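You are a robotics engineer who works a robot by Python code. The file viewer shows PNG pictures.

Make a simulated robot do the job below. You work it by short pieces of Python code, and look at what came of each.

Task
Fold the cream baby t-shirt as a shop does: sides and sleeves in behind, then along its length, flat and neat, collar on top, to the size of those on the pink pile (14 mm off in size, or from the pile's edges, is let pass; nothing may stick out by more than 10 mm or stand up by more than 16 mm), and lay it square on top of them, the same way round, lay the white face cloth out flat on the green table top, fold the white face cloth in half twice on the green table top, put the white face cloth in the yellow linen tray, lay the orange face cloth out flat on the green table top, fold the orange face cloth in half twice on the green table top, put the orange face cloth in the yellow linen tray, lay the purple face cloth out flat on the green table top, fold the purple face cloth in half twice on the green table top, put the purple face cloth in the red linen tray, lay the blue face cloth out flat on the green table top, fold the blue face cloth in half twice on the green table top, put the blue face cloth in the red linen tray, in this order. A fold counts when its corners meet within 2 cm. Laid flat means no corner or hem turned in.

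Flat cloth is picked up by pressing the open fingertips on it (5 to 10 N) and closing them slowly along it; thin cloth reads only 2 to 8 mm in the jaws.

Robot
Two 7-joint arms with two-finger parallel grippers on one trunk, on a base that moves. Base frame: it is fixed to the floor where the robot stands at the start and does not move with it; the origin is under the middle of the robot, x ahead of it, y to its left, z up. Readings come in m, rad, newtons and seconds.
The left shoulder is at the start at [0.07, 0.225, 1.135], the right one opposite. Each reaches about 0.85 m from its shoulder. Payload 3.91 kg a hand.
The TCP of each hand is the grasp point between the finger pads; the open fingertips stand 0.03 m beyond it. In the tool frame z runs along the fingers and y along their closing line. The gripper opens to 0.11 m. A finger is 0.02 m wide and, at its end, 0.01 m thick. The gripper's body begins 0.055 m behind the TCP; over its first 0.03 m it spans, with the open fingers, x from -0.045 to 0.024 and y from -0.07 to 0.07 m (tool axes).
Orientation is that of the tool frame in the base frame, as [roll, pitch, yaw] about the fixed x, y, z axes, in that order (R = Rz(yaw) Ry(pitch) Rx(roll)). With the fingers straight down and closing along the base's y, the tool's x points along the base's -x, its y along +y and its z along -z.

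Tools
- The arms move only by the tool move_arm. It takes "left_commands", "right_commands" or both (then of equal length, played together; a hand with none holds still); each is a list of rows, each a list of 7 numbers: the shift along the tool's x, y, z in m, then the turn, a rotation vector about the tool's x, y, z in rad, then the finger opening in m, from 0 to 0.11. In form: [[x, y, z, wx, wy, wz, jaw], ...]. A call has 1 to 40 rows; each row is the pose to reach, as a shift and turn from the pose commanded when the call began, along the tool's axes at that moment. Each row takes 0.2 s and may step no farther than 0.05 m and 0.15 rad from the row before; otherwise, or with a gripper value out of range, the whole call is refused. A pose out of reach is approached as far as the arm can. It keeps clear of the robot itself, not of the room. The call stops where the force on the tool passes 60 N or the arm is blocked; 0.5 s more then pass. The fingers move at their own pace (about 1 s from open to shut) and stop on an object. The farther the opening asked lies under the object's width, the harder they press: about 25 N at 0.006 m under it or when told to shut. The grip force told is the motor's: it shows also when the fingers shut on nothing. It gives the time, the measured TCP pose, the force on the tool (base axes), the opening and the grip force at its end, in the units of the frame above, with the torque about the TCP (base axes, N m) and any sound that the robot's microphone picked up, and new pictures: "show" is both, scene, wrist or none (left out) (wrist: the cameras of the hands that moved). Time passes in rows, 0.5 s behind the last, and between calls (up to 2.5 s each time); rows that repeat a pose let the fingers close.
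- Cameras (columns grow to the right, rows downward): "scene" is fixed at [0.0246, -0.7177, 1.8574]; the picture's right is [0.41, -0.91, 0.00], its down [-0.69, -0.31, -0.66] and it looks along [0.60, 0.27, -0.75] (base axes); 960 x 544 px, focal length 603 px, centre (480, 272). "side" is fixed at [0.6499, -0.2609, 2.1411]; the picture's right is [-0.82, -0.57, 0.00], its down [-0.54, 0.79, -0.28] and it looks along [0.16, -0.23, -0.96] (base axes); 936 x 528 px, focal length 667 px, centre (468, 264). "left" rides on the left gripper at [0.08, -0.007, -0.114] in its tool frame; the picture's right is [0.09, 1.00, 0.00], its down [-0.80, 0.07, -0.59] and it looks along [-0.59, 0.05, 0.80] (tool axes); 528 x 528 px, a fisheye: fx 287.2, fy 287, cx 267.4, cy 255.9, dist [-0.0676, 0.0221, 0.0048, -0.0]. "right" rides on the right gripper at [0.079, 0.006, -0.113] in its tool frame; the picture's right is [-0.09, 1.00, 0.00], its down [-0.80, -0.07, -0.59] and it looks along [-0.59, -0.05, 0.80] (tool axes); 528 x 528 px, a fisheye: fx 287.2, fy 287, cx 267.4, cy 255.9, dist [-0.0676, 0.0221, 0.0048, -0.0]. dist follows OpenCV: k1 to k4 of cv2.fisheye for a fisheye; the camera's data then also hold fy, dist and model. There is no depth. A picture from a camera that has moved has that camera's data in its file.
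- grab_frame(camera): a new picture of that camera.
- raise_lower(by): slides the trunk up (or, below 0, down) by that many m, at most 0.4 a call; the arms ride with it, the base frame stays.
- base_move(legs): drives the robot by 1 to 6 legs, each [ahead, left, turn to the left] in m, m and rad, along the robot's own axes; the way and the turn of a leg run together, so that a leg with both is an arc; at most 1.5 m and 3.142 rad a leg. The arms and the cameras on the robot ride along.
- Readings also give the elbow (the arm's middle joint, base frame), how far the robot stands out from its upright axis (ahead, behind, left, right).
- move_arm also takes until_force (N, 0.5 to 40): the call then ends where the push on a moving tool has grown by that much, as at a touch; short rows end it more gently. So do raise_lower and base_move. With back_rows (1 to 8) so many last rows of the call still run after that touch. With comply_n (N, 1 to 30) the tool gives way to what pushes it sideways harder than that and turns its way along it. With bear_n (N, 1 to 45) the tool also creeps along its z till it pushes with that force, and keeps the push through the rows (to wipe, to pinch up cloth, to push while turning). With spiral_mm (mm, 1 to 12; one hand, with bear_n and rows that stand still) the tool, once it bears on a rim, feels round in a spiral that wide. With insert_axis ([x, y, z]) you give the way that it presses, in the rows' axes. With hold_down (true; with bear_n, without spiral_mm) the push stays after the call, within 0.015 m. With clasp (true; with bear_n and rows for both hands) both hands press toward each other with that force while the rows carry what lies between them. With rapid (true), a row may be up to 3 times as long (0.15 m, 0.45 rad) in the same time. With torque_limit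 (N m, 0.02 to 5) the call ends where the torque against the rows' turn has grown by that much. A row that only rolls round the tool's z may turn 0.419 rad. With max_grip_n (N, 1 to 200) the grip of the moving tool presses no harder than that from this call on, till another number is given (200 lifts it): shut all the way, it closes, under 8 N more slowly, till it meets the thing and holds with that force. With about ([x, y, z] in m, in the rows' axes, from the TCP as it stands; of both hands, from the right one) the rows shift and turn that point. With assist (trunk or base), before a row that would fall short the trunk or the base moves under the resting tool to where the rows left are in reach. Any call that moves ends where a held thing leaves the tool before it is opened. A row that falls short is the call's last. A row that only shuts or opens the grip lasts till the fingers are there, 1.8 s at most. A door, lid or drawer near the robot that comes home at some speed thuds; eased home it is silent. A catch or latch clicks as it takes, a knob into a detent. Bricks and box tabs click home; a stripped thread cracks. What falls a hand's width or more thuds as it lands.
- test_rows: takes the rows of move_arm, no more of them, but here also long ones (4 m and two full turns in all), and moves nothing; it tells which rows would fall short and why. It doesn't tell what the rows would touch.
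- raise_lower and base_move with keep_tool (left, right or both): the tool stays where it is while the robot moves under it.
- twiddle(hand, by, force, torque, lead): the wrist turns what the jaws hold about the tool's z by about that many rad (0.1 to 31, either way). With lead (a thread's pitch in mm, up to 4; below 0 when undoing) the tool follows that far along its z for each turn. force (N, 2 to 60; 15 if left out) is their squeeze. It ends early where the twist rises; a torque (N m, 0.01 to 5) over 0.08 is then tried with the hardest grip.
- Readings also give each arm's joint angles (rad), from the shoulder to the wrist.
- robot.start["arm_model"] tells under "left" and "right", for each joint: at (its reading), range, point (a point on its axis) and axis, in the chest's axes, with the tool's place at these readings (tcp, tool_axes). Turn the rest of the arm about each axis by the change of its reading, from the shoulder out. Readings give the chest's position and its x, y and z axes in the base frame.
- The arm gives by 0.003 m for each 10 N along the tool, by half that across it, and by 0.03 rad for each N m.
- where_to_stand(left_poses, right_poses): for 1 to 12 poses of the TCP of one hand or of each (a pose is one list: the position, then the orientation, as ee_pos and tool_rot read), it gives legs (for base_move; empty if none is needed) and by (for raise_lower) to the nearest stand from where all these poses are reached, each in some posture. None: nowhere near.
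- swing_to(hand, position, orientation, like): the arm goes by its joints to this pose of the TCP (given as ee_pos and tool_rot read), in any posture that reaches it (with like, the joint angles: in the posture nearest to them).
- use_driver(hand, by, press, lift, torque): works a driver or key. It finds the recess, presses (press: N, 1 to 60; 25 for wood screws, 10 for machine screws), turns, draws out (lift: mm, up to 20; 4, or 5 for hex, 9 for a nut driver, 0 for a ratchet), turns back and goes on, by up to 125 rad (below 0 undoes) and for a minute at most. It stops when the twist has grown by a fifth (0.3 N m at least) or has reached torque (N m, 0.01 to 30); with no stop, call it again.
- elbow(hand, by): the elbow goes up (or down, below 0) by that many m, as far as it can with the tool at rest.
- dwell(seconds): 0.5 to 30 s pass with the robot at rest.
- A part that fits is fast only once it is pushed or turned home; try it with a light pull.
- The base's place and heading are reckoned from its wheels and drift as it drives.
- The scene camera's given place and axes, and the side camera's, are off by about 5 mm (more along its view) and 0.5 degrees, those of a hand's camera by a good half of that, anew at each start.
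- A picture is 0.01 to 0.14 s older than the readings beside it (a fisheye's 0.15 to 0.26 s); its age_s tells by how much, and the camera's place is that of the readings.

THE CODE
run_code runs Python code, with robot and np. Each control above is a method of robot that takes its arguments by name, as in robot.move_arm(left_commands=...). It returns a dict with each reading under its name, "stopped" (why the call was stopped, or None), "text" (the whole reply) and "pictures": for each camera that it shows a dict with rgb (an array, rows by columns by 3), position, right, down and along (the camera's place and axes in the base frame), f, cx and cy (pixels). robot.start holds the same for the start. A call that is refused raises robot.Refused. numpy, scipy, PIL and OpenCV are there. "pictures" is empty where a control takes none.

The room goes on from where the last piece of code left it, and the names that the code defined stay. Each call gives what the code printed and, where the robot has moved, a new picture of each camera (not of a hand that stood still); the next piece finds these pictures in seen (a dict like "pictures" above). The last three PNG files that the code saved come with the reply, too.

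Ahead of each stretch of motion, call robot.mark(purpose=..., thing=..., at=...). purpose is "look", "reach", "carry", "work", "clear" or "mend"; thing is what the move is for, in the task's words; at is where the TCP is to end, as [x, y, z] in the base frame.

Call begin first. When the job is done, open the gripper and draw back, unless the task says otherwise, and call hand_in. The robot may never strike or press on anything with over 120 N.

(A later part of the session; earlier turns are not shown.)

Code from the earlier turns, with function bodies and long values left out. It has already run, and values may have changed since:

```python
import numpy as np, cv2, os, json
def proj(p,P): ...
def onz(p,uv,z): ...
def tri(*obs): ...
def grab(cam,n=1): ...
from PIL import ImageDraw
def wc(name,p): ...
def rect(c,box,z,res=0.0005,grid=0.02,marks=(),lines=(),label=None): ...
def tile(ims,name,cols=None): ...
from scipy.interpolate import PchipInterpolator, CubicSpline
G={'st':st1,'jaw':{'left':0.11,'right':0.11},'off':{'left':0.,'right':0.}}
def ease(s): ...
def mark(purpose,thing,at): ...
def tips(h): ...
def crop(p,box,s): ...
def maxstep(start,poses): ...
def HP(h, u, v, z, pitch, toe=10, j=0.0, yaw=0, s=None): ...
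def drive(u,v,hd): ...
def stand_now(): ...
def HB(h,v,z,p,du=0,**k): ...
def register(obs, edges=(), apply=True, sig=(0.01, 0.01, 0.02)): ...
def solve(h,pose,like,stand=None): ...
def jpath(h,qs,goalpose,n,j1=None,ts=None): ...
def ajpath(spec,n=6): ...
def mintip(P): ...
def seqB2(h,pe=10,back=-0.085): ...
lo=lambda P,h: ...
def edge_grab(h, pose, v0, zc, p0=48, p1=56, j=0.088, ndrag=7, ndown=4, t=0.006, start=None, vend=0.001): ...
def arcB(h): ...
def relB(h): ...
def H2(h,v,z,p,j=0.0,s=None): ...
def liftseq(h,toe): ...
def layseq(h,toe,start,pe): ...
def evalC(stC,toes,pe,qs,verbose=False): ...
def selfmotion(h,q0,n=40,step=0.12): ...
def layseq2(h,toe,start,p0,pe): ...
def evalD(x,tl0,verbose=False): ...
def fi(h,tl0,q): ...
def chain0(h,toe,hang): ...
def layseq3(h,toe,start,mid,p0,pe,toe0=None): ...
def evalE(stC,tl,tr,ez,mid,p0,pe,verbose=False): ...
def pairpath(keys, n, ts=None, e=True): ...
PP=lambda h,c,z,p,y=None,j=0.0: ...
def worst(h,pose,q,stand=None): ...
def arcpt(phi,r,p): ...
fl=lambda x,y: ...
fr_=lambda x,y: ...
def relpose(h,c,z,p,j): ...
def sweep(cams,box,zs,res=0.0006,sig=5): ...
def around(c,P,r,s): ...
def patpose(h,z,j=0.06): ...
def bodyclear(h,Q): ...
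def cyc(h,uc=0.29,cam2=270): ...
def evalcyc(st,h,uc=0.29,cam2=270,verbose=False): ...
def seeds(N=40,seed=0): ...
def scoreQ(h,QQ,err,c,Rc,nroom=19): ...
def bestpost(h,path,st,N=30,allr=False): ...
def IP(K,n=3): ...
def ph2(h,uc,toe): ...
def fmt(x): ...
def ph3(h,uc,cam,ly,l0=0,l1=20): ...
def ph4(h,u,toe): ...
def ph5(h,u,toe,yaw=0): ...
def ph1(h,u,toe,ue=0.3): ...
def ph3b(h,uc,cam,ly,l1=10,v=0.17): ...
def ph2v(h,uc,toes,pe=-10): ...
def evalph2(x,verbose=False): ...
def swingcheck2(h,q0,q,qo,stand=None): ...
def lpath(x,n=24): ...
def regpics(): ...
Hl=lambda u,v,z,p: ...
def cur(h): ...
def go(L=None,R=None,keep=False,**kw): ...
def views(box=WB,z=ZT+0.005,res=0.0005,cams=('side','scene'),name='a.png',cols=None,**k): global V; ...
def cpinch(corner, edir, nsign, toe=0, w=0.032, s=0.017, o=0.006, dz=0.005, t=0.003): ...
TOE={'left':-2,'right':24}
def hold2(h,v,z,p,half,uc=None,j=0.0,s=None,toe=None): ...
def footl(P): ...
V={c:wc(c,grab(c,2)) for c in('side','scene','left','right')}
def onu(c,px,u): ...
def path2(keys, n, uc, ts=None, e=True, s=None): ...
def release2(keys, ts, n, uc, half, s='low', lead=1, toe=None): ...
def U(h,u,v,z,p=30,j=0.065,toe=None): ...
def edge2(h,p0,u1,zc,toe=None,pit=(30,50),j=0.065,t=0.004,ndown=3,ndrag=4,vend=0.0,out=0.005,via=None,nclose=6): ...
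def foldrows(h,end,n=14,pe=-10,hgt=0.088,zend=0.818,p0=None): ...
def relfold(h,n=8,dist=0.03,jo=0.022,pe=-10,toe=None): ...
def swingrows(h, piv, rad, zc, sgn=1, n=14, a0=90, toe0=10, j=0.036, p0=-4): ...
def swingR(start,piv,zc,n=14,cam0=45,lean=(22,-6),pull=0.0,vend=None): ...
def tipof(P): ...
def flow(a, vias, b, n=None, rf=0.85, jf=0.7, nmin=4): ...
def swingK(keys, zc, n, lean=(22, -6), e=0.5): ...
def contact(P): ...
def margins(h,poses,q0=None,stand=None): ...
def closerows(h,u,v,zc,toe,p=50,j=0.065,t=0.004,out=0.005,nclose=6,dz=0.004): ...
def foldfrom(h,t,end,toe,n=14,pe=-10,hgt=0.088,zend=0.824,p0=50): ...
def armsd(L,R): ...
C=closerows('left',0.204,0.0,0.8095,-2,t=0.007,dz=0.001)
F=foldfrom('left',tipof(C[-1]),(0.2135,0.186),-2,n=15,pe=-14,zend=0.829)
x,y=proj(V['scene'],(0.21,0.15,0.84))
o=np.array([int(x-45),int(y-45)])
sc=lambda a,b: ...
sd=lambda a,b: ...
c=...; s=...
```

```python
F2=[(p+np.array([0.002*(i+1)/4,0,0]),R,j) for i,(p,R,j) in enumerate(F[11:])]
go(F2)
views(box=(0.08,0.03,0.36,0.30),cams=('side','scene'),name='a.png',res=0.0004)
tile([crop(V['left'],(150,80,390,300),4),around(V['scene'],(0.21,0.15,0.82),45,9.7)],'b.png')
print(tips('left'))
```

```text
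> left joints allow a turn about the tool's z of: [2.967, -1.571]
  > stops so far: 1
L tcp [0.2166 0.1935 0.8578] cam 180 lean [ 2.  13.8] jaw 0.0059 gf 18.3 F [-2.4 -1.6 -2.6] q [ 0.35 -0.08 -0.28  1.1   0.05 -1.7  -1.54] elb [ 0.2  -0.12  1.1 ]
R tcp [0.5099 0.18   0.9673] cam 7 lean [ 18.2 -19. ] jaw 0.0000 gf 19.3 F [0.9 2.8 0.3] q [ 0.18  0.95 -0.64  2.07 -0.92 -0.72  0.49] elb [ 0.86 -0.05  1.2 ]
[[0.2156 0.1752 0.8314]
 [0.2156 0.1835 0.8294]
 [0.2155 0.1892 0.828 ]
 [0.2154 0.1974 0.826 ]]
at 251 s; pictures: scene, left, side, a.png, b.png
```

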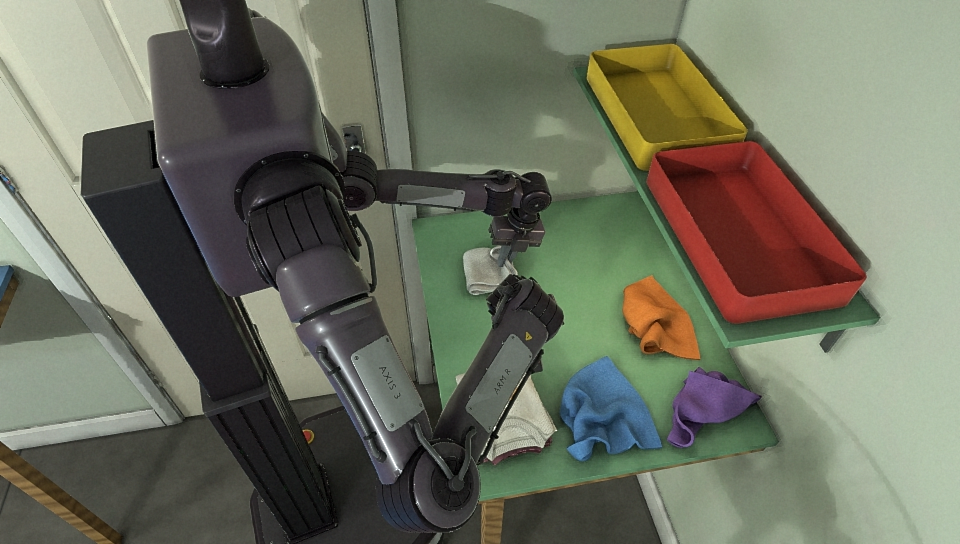

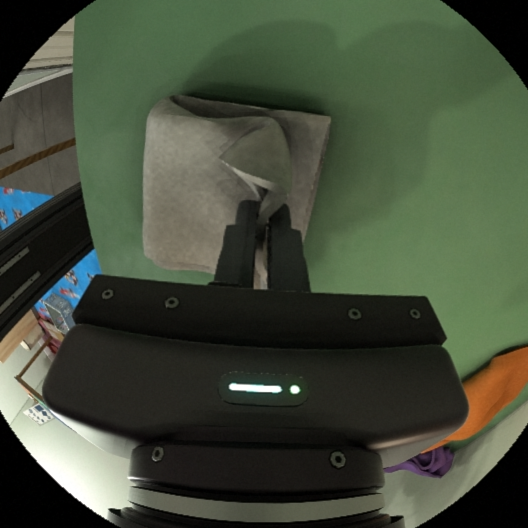

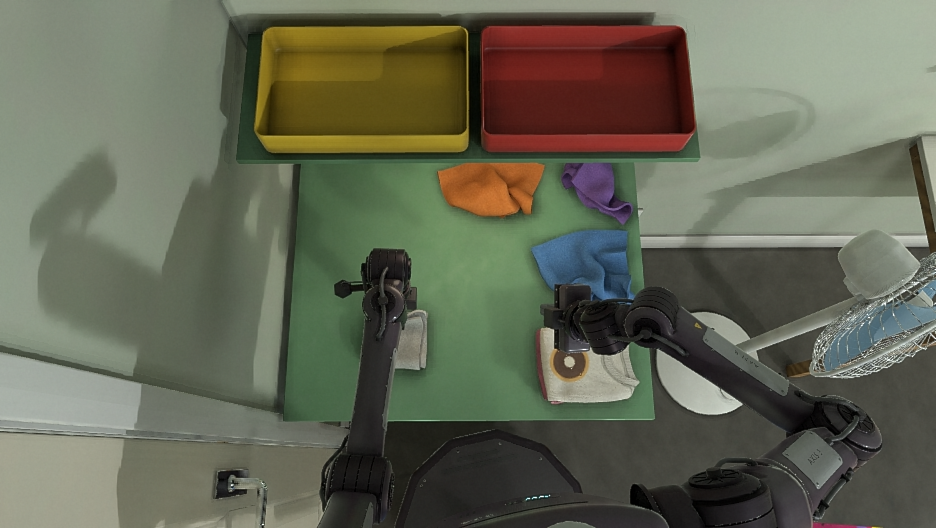

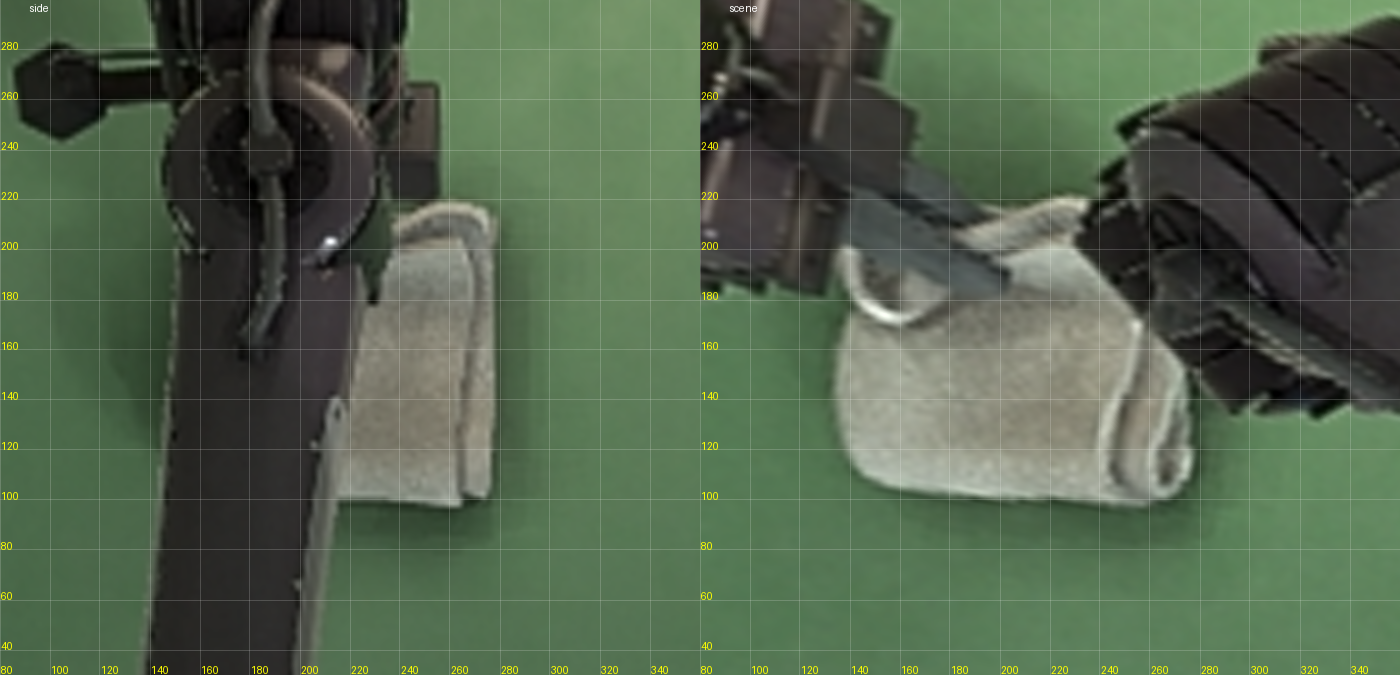

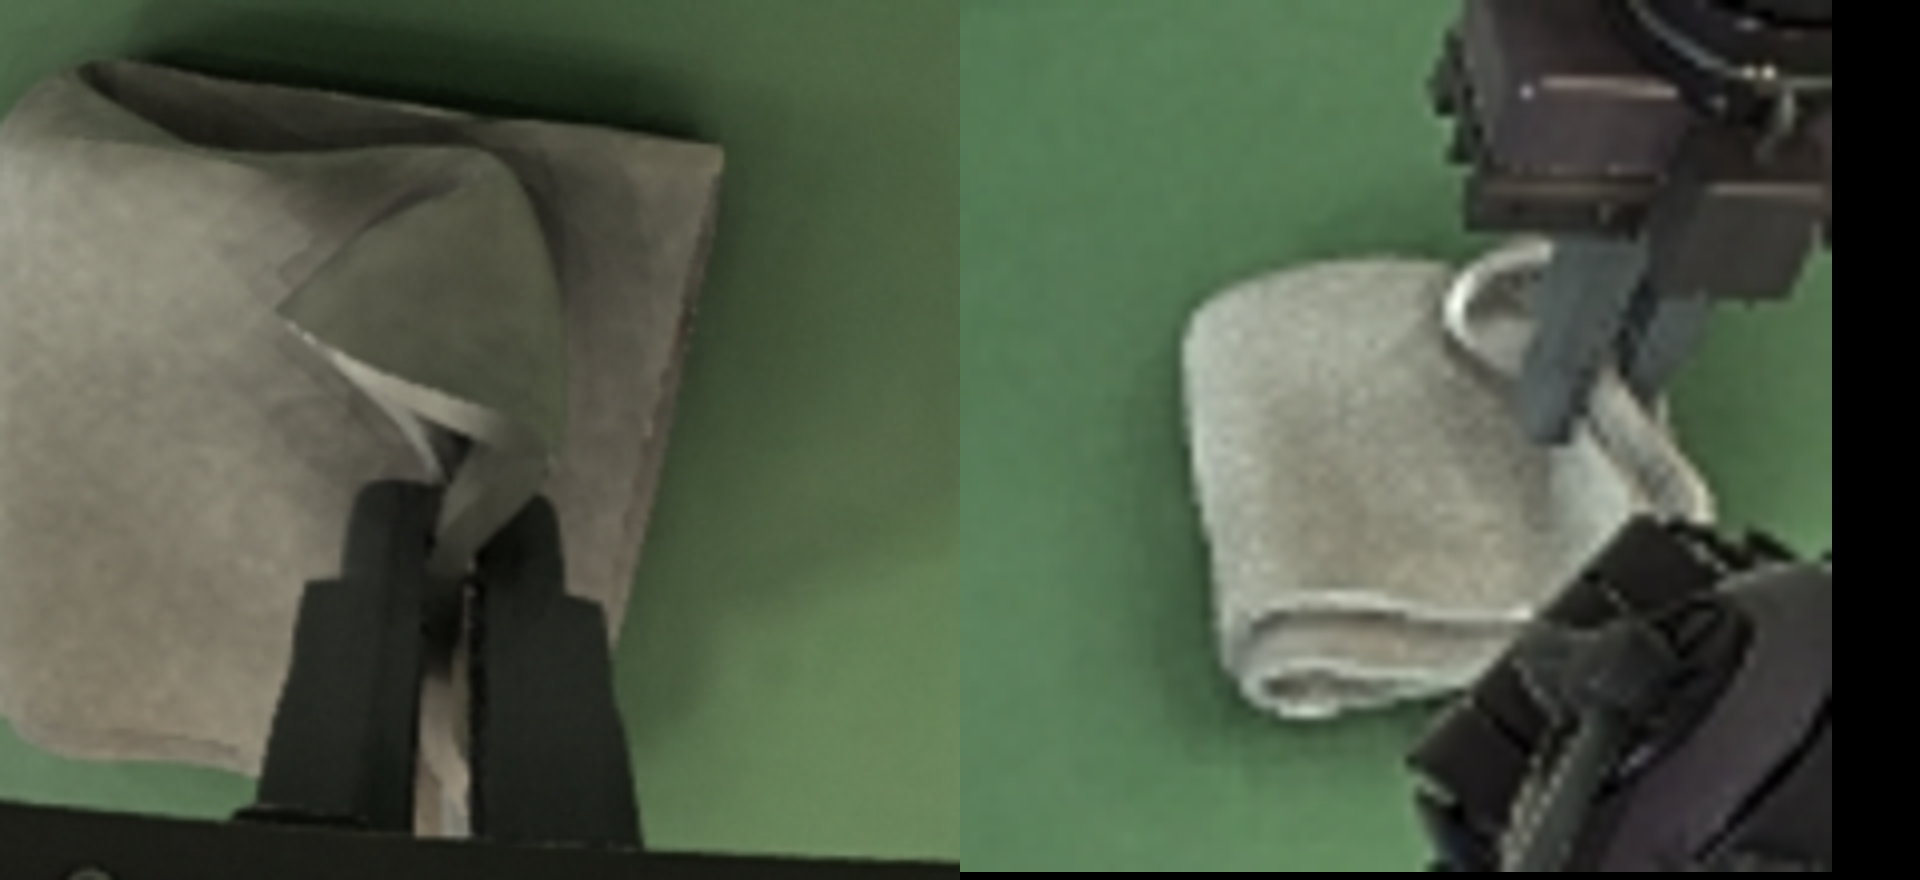

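```python
Lr=relfold('left',dist=0.036,jo=0.024,pe=-14,toe=-2)
print(margins('left',Lr));print([tuple(np.round(tipof(x),3))+(round(x[2],3),) for x in Lr][-3:])
mark('clear','white face cloth',Lr[-1][0])
go(Lr)
views(box=(0.08,0.03,0.36,0.30),cams=('side','scene','left'),name='a.png',res=0.00045)
tile([crop(V['left'],(90,80,330,300),4),around(V['scene'],(0.21,0.15,0.82),45,9.7)],'b.png')
```

```text
mar 0.28@6 j1 body 0.019@3 err 0.000  q [ 0.5  -0.12 -0.27  0.96  0.05 -1.72 -1.55]
[(np.float64(0.216), np.float64(0.221), np.float64(0.834), np.float64(0.028)), (np.float64(0.216), np.float64(0.225), np.float64(0.844), np.float64(0.028)), (np.float64(0.216), np.float64(0.227), np.float64(0.862), np.float64(0.028))]
  > left joints allow a turn about the tool's z of: [2.793, -1.396]
  > stops so far: 1
L tcp [0.2159 0.2334 0.891 ] cam 179 lean [ 1.7 14. ] jaw 0.0279 gf 0.0 F [-1.7 -1.2 -2.3] q [ 0.49 -0.12 -0.26  0.99  0.03 -1.73 -1.54] elb [ 0.2  -0.08  1.13]
R tcp [0.51   0.1802 0.9672] cam 7 lean [ 18.2 -19. ] jaw 0.0000 gf 19.8 F [ 0.6  3.  -1. ] q [ 0.18  0.95 -0.64  2.07 -0.92 -0.72  0.49] elb [ 0.86 -0.05  1.2 ]
at 253 s; pictures: scene, left, side, a.png, b.png
```

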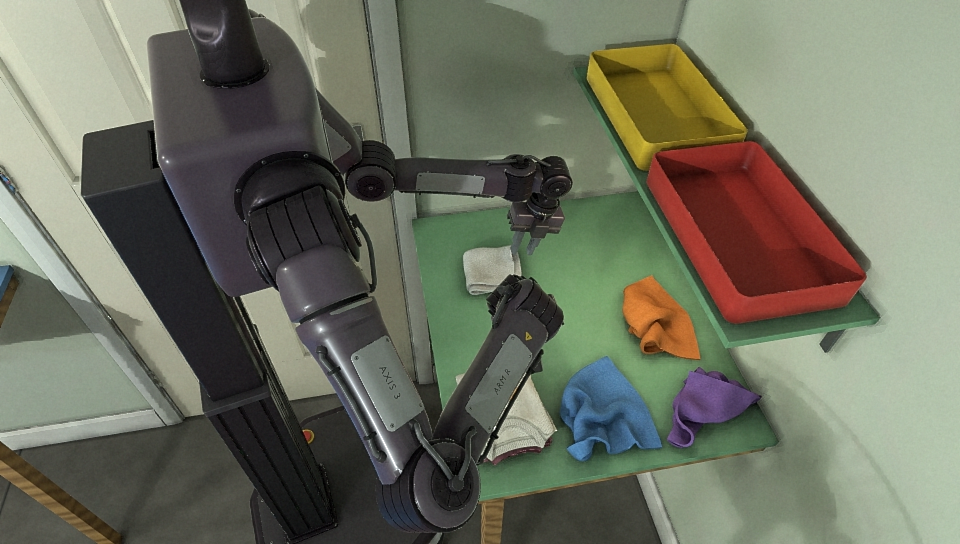

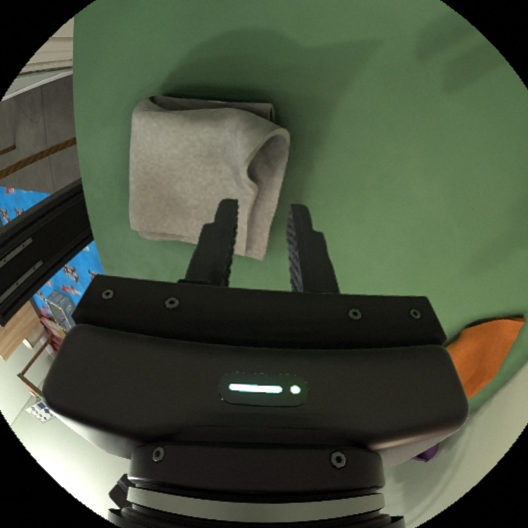

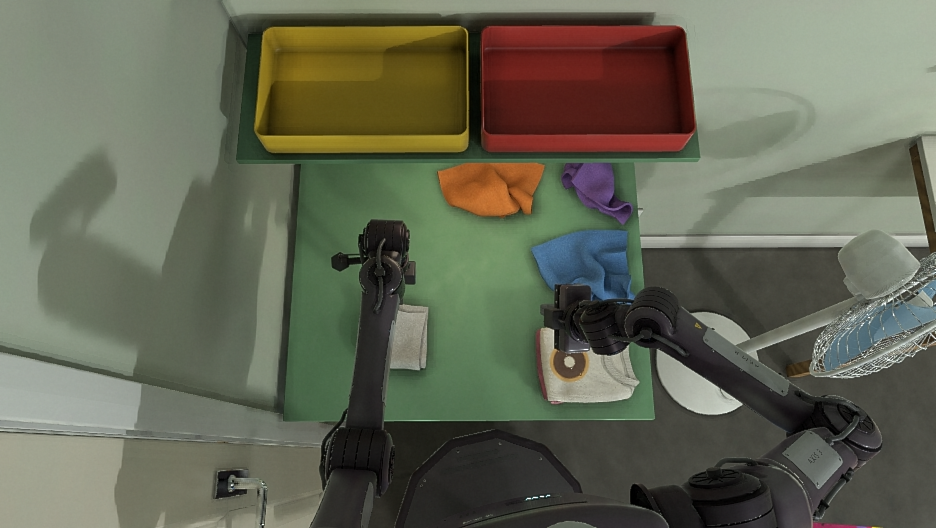

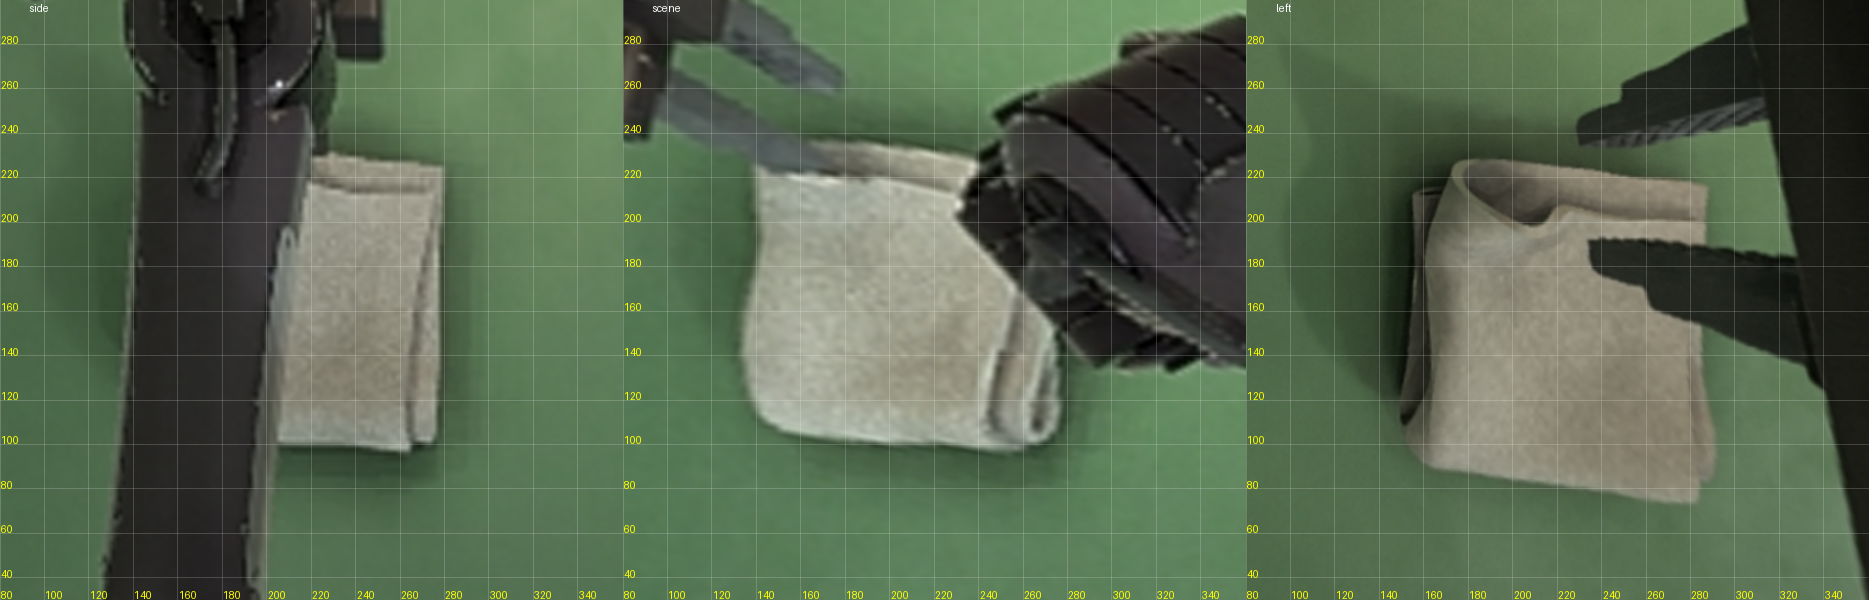

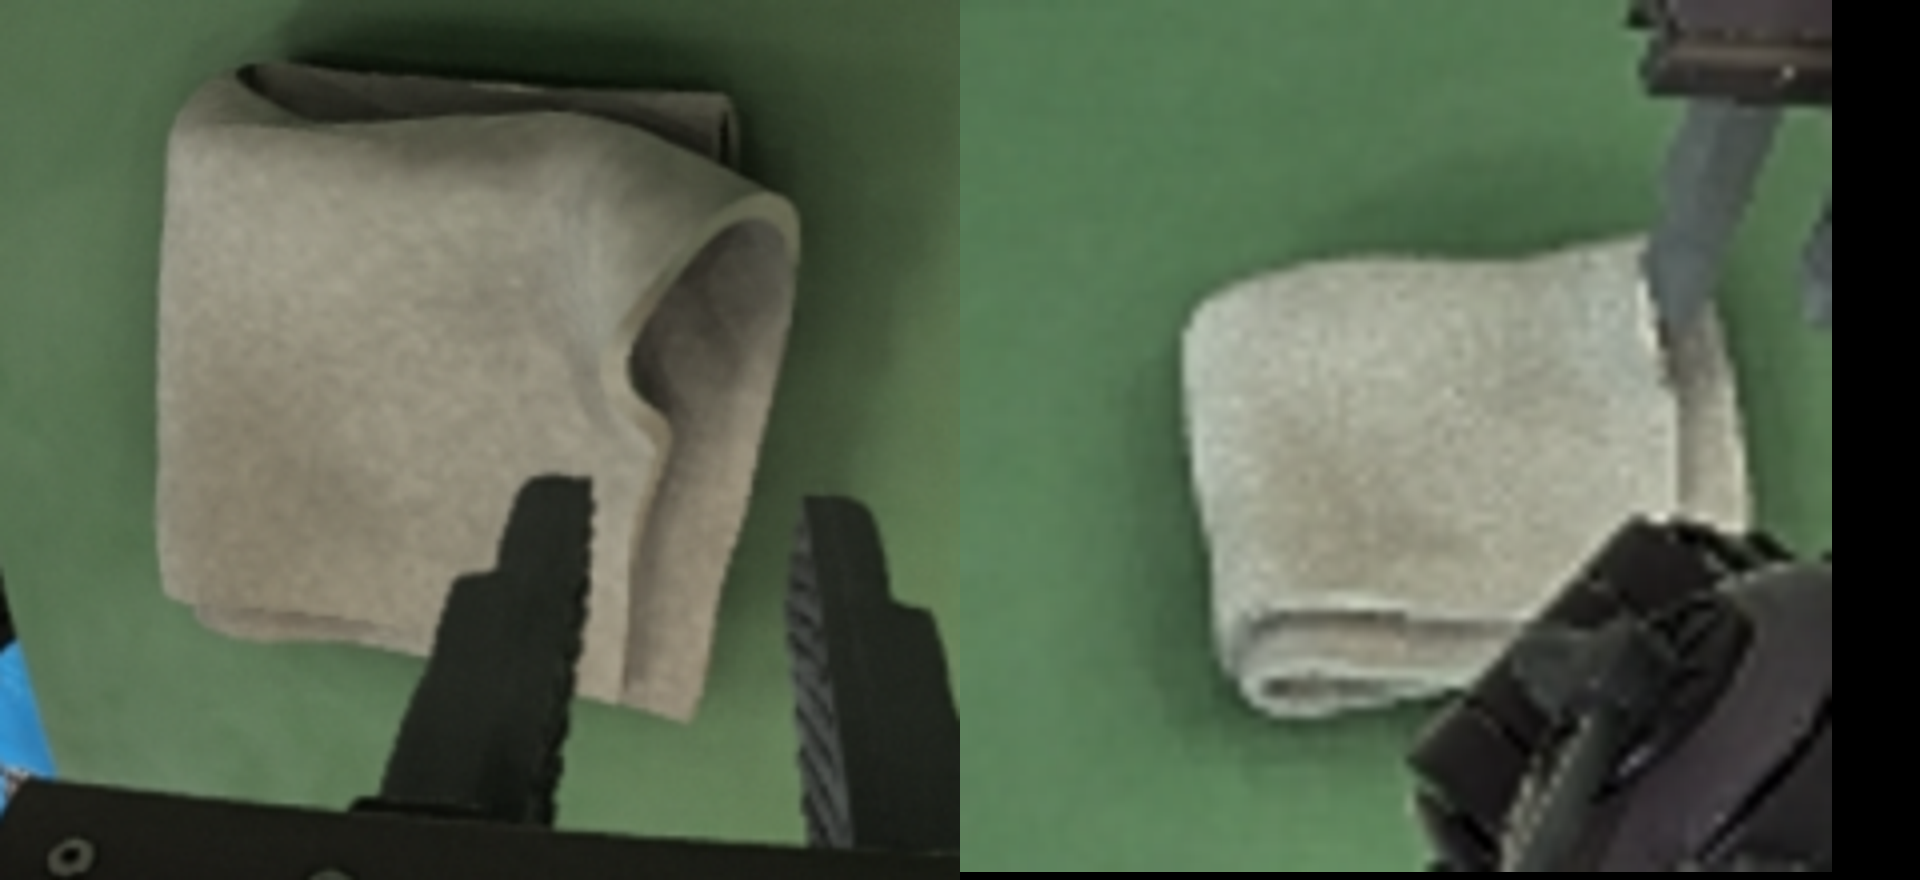

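```python
def zoom(c,P,r,s,pts=(),step=10):
    x,y=proj(c,P);x0,y0=int(x-r),int(y-r);im=crop(c,(x0,y0,x0+2*r,y0+2*r),s);d=ImageDraw.Draw(im,'RGBA')
    for a in range(-(-x0//step)*step,x0+2*r,step):d.line([(a-x0+.5)*s,0,(a-x0+.5)*s,im.height],fill=(255,255,255,40));d.text(((a-x0+.5)*s+2,2),str(a),fill='yellow')
    for a in range(-(-y0//step)*step,y0+2*r,step):d.line([0,(a-y0+.5)*s,im.width,(a-y0+.5)*s],fill=(255,255,255,40));d.text((2,(a-y0+.5)*s+2),str(a),fill='yellow')
    for q in pts:
        a,b=(proj(c,q)-[x0,y0]+.5)*s;d.ellipse([a-3,b-3,a+3,b+3],fill='red')
    return im
V={c:wc(c,grab(c,6)) for c in('side','scene','left','right')}
P0=(0.19,0.2,0.815)
tile([zoom(V['left'],(0.19,0.2,0.815),80,4.4),zoom(V['scene'],P0,22,16,step=5),zoom(V['side'],(0.25,0.2,0.815),22,16,step=5),zoom(V['right'],(0.25,0.2,0.815),70,5)],'a.png',2)
```

```text
at 253 s; pictures: a.png
```

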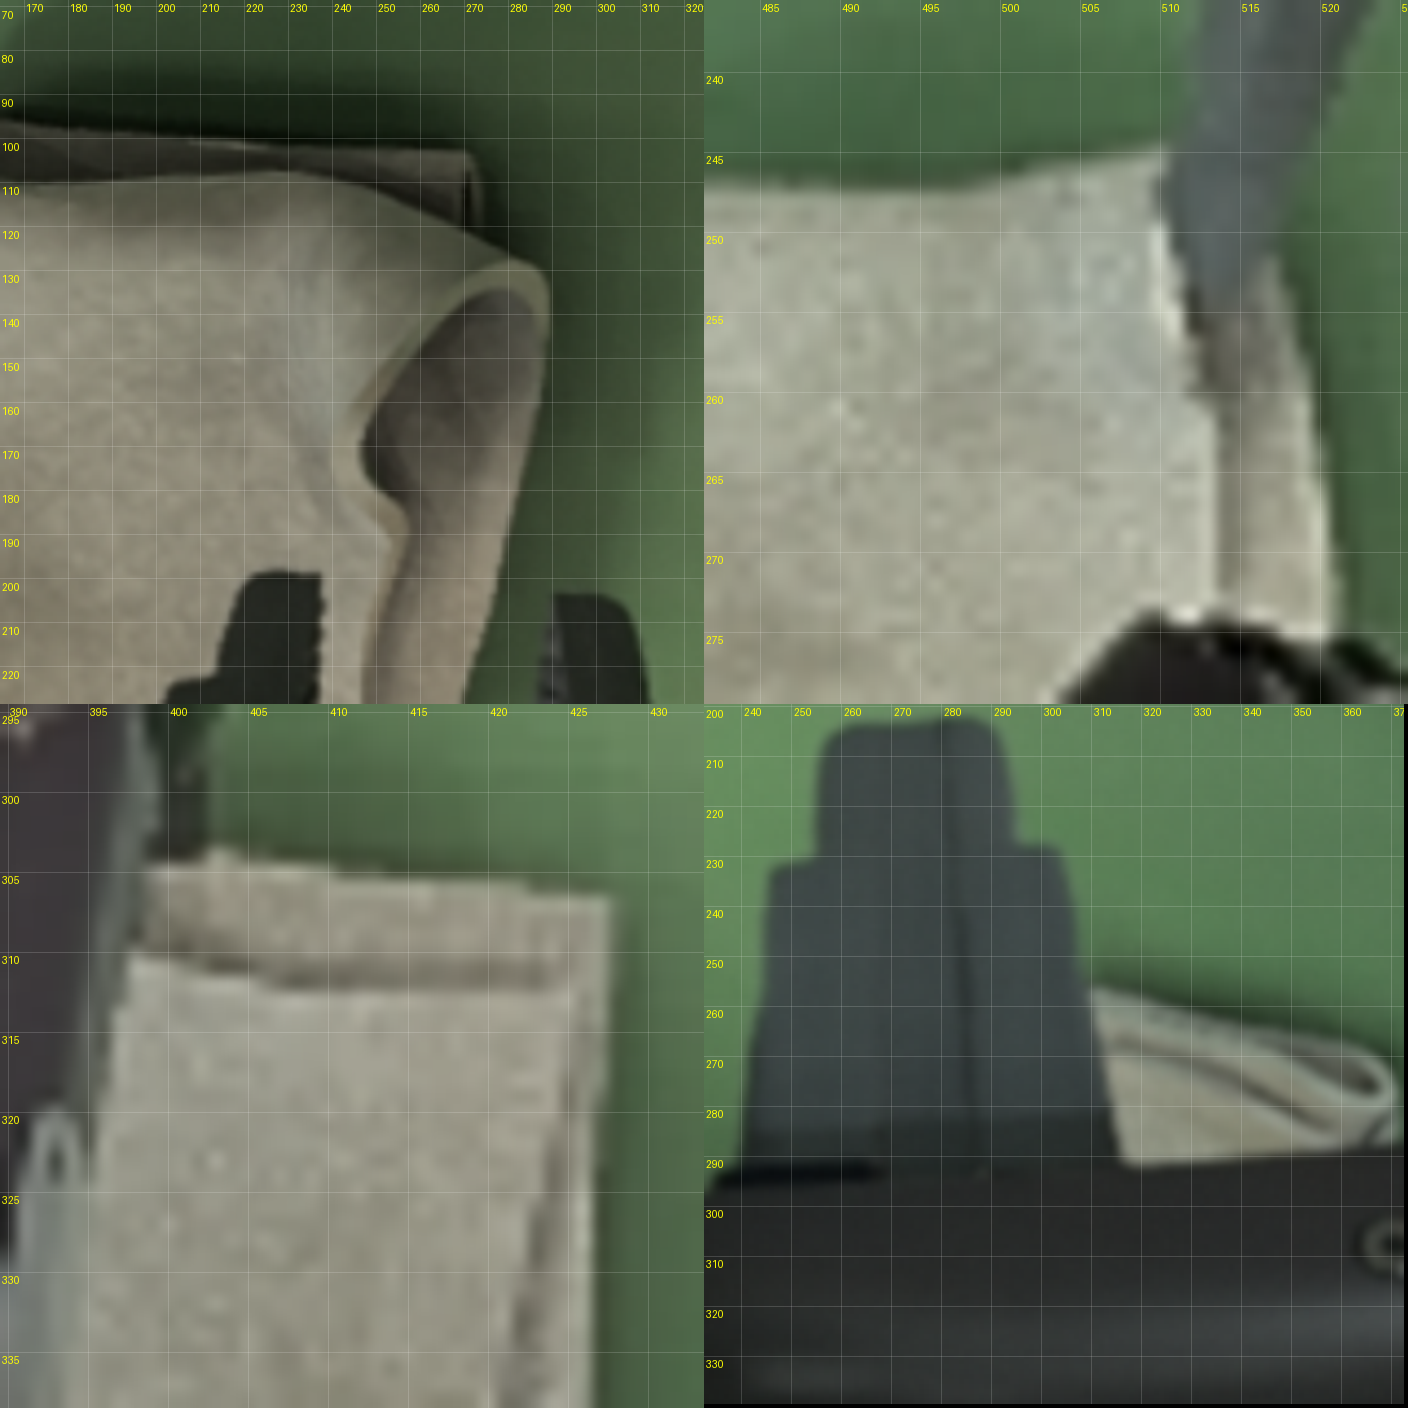

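```python
for nm,a,b in[('L3',(262.5,260.5),(427.3,306.5)),('L4',(245.5,255),(425,312.3))]:
    print(nm,tri((V['left'],a),(V['side'],b)))
for z in(0.815,0.825,0.835,0.845):print(z,np.round(onz(V['left'],(283,128),z),4),np.round(onz(V['left'],(272,123),z),4),np.round(onz(V['scene'],(510,244.8),z),4),np.round(onz(V['left'],(246,165),z),4),np.round(onz(V['scene'],(509.7,251),z),4))
for z in(0.805,0.81,0.815):print('bottom loop',z,np.round(onz(V['left'],(272,103),z),4))
```

```text
L3 (array([0.2787, 0.2208, 0.8179]), [np.float64(0.0014113034231150695), np.float64(0.0014113034231150866)])
L4 (array([0.2742, 0.2077, 0.8221]), [np.float64(0.0018132767023039714), np.float64(0.0018132767023040144)])
0.815 [0.171  0.2247 0.815 ] [0.1684 0.217  0.815 ] [0.1493 0.2217 0.815 ] [0.2013 0.2009 0.815 ] [0.169  0.2165 0.815 ]
0.825 [0.1695 0.2265 0.825 ] [0.167  0.2192 0.825 ] [0.1586 0.2191 0.825 ] [0.1982 0.204  0.825 ] [0.1782 0.214  0.825 ]
0.835 [0.168  0.2283 0.835 ] [0.1657 0.2214 0.835 ] [0.168  0.2165 0.835 ] [0.1951 0.207  0.835 ] [0.1874 0.2115 0.835 ]
0.845 [0.1665 0.2302 0.845 ] [0.1643 0.2236 0.845 ] [0.1773 0.214  0.845 ] [0.192  0.2101 0.845 ] [0.1965 0.209  0.845 ]
bottom loop 0.805 [0.1548 0.2135 0.805 ]
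bottom loop 0.81 [0.1545 0.2146 0.81  ]
bottom loop 0.815 [0.1542 0.2158 0.815 ]
at 253 s; pictures: none, as the robot has not moved
```

```python
V={c:wc(c,grab(c,6)) for c in('side','scene')}
ims=[rect(V[c],(0.0,0.35,0.74,0.63),z,0.0008,0.02,label='%s %.3f'%(c,z)) for z in(1.24,1.184) for c in('side','scene')]
tile(ims,'a.png',2)
print([k for k in robot.start.keys()]);print({k:v for k,v in G['st'].items() if 'trunk' in k or 'chest' in k})
print(robot.start['arm_model']['left']['slides'])
```

```text
['stopped', 'text', 't', 'left_ee_pos', 'left_tool_rot', 'left_force', 'left_wrist_torque', 'left_opening', 'left_grip_force', 'left_joint angles', 'left_elbow', 'right_ee_pos', 'right_tool_rot', 'right_force', 'right_wrist_torque', 'right_opening', 'right_grip_force', 'right_joint angles', 'right_elbow', 'trunk travel left (down, up)', 'robot x, y, heading', 'stands out', 'chest position', 'chest axes', 'pictures', 'arm_model']
{'trunk travel left (down, up)': [-0.875, 0.065], 'chest position': [0.487, -0.1472, 1.3793], 'chest axes': [[0.73, -0.6835, -0.0035], [0.6835, 0.73, 0.0012], [0.0017, -0.0033, 1.0]]}
[False, False, False, False, False, False, False]
at 253 s; pictures: a.png
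```

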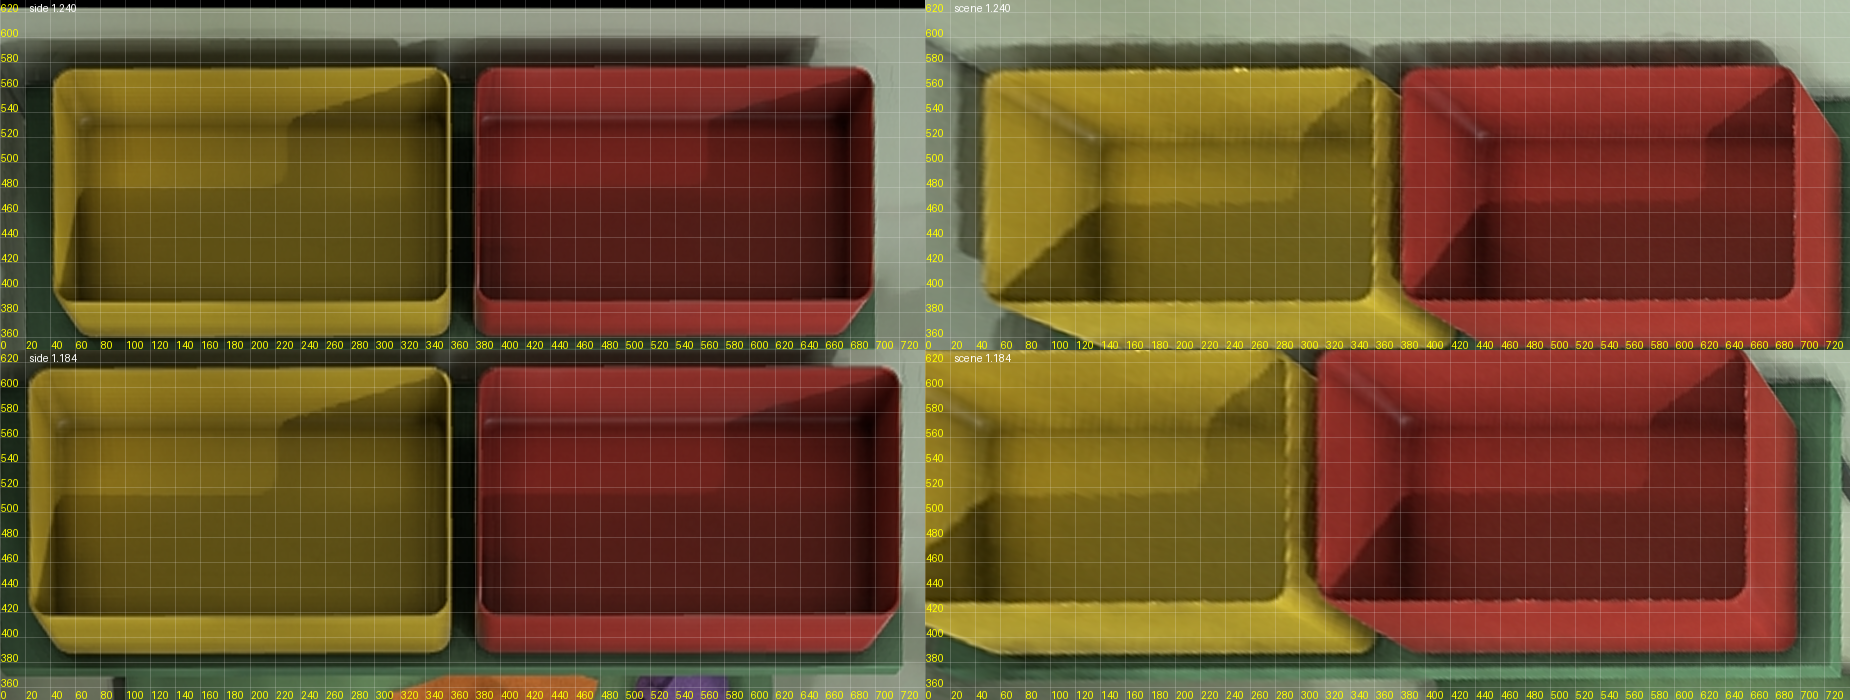

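```python
def pathK(h,keys,n,toe=None,e=0.6,j=0.0,s=None,w=0.3):
    # keys: (u,v,z,pitch[,toe[,yaw]])
    K=np.array([list(k)+[TOE[h] if toe is None else toe,0][len(k)-4:] for k in keys],float)
    d=np.maximum(np.linalg.norm(np.diff(K[:,:3],axis=0),axis=1),w*np.radians(np.linalg.norm(np.diff(K[:,3:],axis=0),axis=1)))+1e-4;ts=np.r_[0,np.cumsum(d)]/d.sum()
    t=np.arange(1,n+1)/n;t=e*ease(t)+(1-e)*t
    return [HP(h,x[0],x[1],x[2],x[3],x[4],j,x[5],s) for x in PchipInterpolator(ts,K)(t)]
def slide_edge(h,u,u1,v0,zc,toe,j=0.065,p0=8,p1=60,n=9,vend=0.0):
    # upper fingertip drags the bundle to the edge; the hand leans back once the lower finger is past the edge
    o=[]
    for i in range(1,n+1):
        s=i/n;f=min(1,i/(n-1));f=0.6*ease(f)+0.4*f;v=v0+(vend-v0)*f;pm=p0+(p1-p0)*np.clip((s-0.3)/0.7,0,1)
        o.append(U(h,u+(u1-u)*f,v,zc,pm,j,toe))
    return o
low=lambda h,x:x[0]+x[1]@np.array([0,(-1 if h=='left' else 1)*(x[2]/2+0.0085),0.03])
lowi=lambda h,x:x[0]+x[1]@np.array([0,(-1 if h=='left' else 1)*(x[2]/2),0.03])
P1=U('left',0.213,0.136,0.8165,8,0.065,-2)
A=flow(cur('left'),[(0.214,0.125,0.852)],P1,n=8)
D=slide_edge('left',0.213,0.205,0.136,0.8165,-2,n=12)
for x in A+D:print(np.round(low('left',x),3),np.round(lowi('left',x),3),np.round(x[0]+x[1]@np.array([0,x[2]/2,0.03]),3))
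print(maxstep(cur('left'),A+D),margins('left',A+D))
C=closerows('left',0.205,0.0,0.8165,-2,p=60,t=0.014,dz=0.002)
t=tipof(C[-1]);print(t)
for ut in(0.125,0.275):
  T=pathK('left',[(*t,60),(0.205,0.03,0.90,52),(0.19,0.17,1.10,45),((0.19+ut)/2,0.285,1.31,45),(ut,0.43,1.36,48),(ut,0.52,1.32,48)],30,-2)
  T2=pathK('left',[(ut,0.52,1.32,48),(ut,0.52,1.27,46),(ut,0.475,1.207,30)],8,-2)
  print(ut,maxstep(C[-1],T),margins('left',A+D+C+T),'|',margins('left',A+D+C+T+T2))
```

```text
[0.215 0.188 0.867] [0.215 0.197 0.865] [0.215 0.231 0.858]
[0.215 0.164 0.865] [0.215 0.172 0.864] [0.215 0.213 0.858]
[0.215 0.136 0.862] [0.215 0.144 0.862] [0.215 0.192 0.858]
[0.214 0.11  0.857] [0.214 0.118 0.857] [0.214 0.172 0.856]
[0.214 0.088 0.851] [0.214 0.097 0.851] [0.214 0.158 0.854]
[0.214 0.074 0.836] [0.214 0.082 0.837] [0.214 0.147 0.844]
[0.213 0.066 0.817] [0.213 0.075 0.818] [0.213 0.139 0.827]
[0.213 0.063 0.806] [0.213 0.072 0.807] [0.213 0.136 0.816]
[0.213 0.056 0.806] [0.213 0.065 0.807] [0.213 0.129 0.816]
[0.212 0.046 0.806] [0.212 0.055 0.807] [0.212 0.119 0.816]
[0.211 0.033 0.806] [0.211 0.042 0.807] [0.211 0.106 0.816]
[0.21  0.019 0.803] [0.21  0.028 0.805] [0.21  0.092 0.816]
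[0.209 0.006 0.795] [0.209 0.014 0.798] [0.209 0.076 0.816]
[ 0.209 -0.008  0.788] [0.209 0.    0.791] [0.209 0.06  0.816]
[ 0.208 -0.02   0.781] [ 0.208 -0.013  0.785] [0.208 0.044 0.816]
[ 0.207 -0.03   0.774] [ 0.207 -0.023  0.779] [0.207 0.03  0.816]
[ 0.206 -0.038  0.768] [ 0.206 -0.032  0.773] [0.206 0.017 0.816]
[ 0.205 -0.043  0.762] [ 0.205 -0.037  0.768] [0.205 0.007 0.816]
[ 0.205 -0.043  0.757] [ 0.205 -0.038  0.764] [0.205 0.    0.816]
[ 0.205 -0.037  0.753] [ 0.205 -0.033  0.76 ] [0.205 0.    0.816]
0.7717442270723239 mar 0.28@0 j5 body 0.019@0 err 0.000  q [-0.76  0.35 -0.44  1.62  0.37  0.21 -1.38]
[ 0.205  -0.0085  0.8124]
0.125 0.8819815273612126 mar 0.11@48 j5 body 0.008@37 err 0.000 wall 0.042 q [ 1.2  -0.15  0.02  0.94  0.08 -1.3  -1.75] | mar 0.11@48 j5 body 0.008@37 err 0.000 wall 0.042 shelf 0.023 trays -0.020 q [ 1.09 -0.12 -0.04  0.92  0.1  -1.49 -1.75]
0.275 0.8867517176672416 mar 0.10@48 j5 body 0.010@37 err 0.000  q [ 1.21 -0.26 -0.28  0.91  0.05 -1.31 -1.41] | mar 0.10@48 j5 body 0.010@37 err 0.000 shelf 0.023 trays -0.020 q [ 1.09 -0.27 -0.27  0.89  0.03 -1.49 -1.42]
at 253 s; pictures: none, as the robot has not moved
```

```python
def slide_edge(h,u,u1,v0,zc,toe,j=0.065,p0=8,p1=60,n=12,vend=0.0,vfree=0.056):
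    K=np.array([(v0,p0),(vfree,p0+1),(0.028,p0+(p1-p0)*0.36),(0.006,p0+(p1-p0)*0.78),(vend,p1)])
    d=np.maximum(np.abs(np.diff(K[:,0])),0.16*np.radians(np.diff(K[:,1])));ts=np.r_[0,np.cumsum(d)]/d.sum();t=np.arange(1,n+1)/n;t=0.35*ease(t)+0.65*t
    return [U(h,u+(u1-u)*(v0-x[0])/(v0-vend),x[0],zc,x[1],j,toe) for x in PchipInterpolator(ts,K)(t)]
D=slide_edge('left',0.213,0.205,0.136,0.8165,-2,n=14)
for x in D:print(np.round(low('left',x),3),np.round(lowi('left',x),3),np.round(x[0]+x[1]@np.array([0,x[2]/2,0.03]),3))
print(maxstep(cur('left'),A+D),margins('left',A+D))
for pm in(52,58,64):
 for ut in(0.125,0.275):
  T=pathK('left',[(*t,60),(0.205,0.04,0.895,54),(0.19,0.19,1.08,pm-4),((0.19+ut)/2,0.295,1.30,pm),(ut,0.43,1.355,pm-3),(ut,0.52,1.32,50)],28,-2)
  T2=pathK('left',[(ut,0.52,1.32,50),(ut,0.52,1.27,46),(ut,0.475,1.207,30)],8,-2)
  print(pm,ut,round(maxstep(C[-1],T),2),margins('left',A+D+C+T))
```

```text
[0.212 0.049 0.806] [0.212 0.058 0.807] [0.212 0.122 0.816]
[0.211 0.034 0.806] [0.211 0.042 0.807] [0.211 0.106 0.816]
[0.21  0.017 0.806] [0.21  0.026 0.807] [0.21  0.09  0.816]
[0.209 0.002 0.806] [0.209 0.01  0.807] [0.209 0.075 0.816]
[ 0.209 -0.012  0.805] [ 0.209 -0.004  0.806] [0.209 0.06  0.816]
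[ 0.208 -0.025  0.802] [ 0.208 -0.016  0.804] [0.208 0.048 0.816]
[ 0.207 -0.033  0.793] [ 0.207 -0.025  0.796] [0.207 0.037 0.816]
[ 0.207 -0.038  0.783] [ 0.207 -0.03   0.787] [0.207 0.028 0.816]
[ 0.206 -0.041  0.776] [ 0.206 -0.034  0.781] [0.206 0.02  0.816]
[ 0.206 -0.043  0.77 ] [ 0.206 -0.037  0.775] [0.206 0.013 0.816]
[ 0.205 -0.043  0.764] [ 0.205 -0.037  0.77 ] [0.205 0.008 0.816]
[ 0.205 -0.042  0.759] [ 0.205 -0.036  0.766] [0.205 0.004 0.816]
[ 0.205 -0.039  0.756] [ 0.205 -0.035  0.763] [0.205 0.002 0.816]
[ 0.205 -0.037  0.753] [ 0.205 -0.033  0.76 ] [0.205 0.    0.816]
1.0070128292737668 mar 0.28@0 j5 body 0.019@0 err 0.000  q [-0.76  0.34 -0.43  1.62  0.36  0.21 -1.38]
52 0.125 0.92 mar 0.20@42 j3 body 0.013@39 err 0.000 wall 0.042 q [ 1.16 -0.13  0.01  0.98 -0.   -1.28 -1.68]
52 0.275 0.93 mar 0.16@59 j1 body 0.015@38 err 0.000  q [ 1.18 -0.24 -0.3   0.96  0.03 -1.28 -1.38]
58 0.125 0.92 mar 0.18@45 j3 body 0.012@39 err 0.000 wall 0.042 q [ 1.16 -0.11 -0.    0.98 -0.06 -1.28 -1.61]
58 0.275 0.93 mar 0.15@59 j1 body 0.014@39 err 0.000 handle 0.045 q [ 1.18 -0.25 -0.3   0.96  0.05 -1.28 -1.39]
64 0.125 0.92 mar 0.16@46 j3 body 0.010@49 err 0.000 wall 0.042 q [ 1.17 -0.09 -0.02  0.98 -0.16 -1.27 -1.51]
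64 0.275 0.93 mar 0.14@59 j1 body 0.015@39 err 0.000 handle 0.032 q [ 1.17 -0.27 -0.29  0.95  0.12 -1.28 -1.47]
at 253 s; pictures: none, as the robot has not moved
```

```python
mark('reach','white face cloth',A[-1][0])
go(A+[A[-1]],keep=True)
views(box=(0.08,0.03,0.36,0.30),cams=('side','scene'),name='a.png',res=0.00045)
tile([crop(V['left'],(150,60,450,330),3.3),around(V['scene'],(0.21,0.15,0.82),45,9.7)],'b.png')
```

```text
> left joints allow a turn about the tool's z of: [4.014, -1.571]
  > stops so far: 1
L tcp [0.214  0.0996 0.8423] cam 180 lean [ 2.1 -8.1] jaw 0.0650 gf 0.0 F [-1.4  0.5 -1.6] q [-0.19  0.1  -0.35  1.69  0.13 -1.34 -1.55] elb [ 0.18 -0.28  1.08]
R tcp [0.5098 0.1801 0.9673] cam 7 lean [ 18.2 -19. ] jaw 0.0000 gf 20.0 F [ 0.4  3.6 -1.6] q [ 0.18  0.95 -0.64  2.07 -0.92 -0.72  0.48] elb [ 0.86 -0.05  1.2 ]
at 255 s; pictures: scene, left, side, a.png, b.png
```

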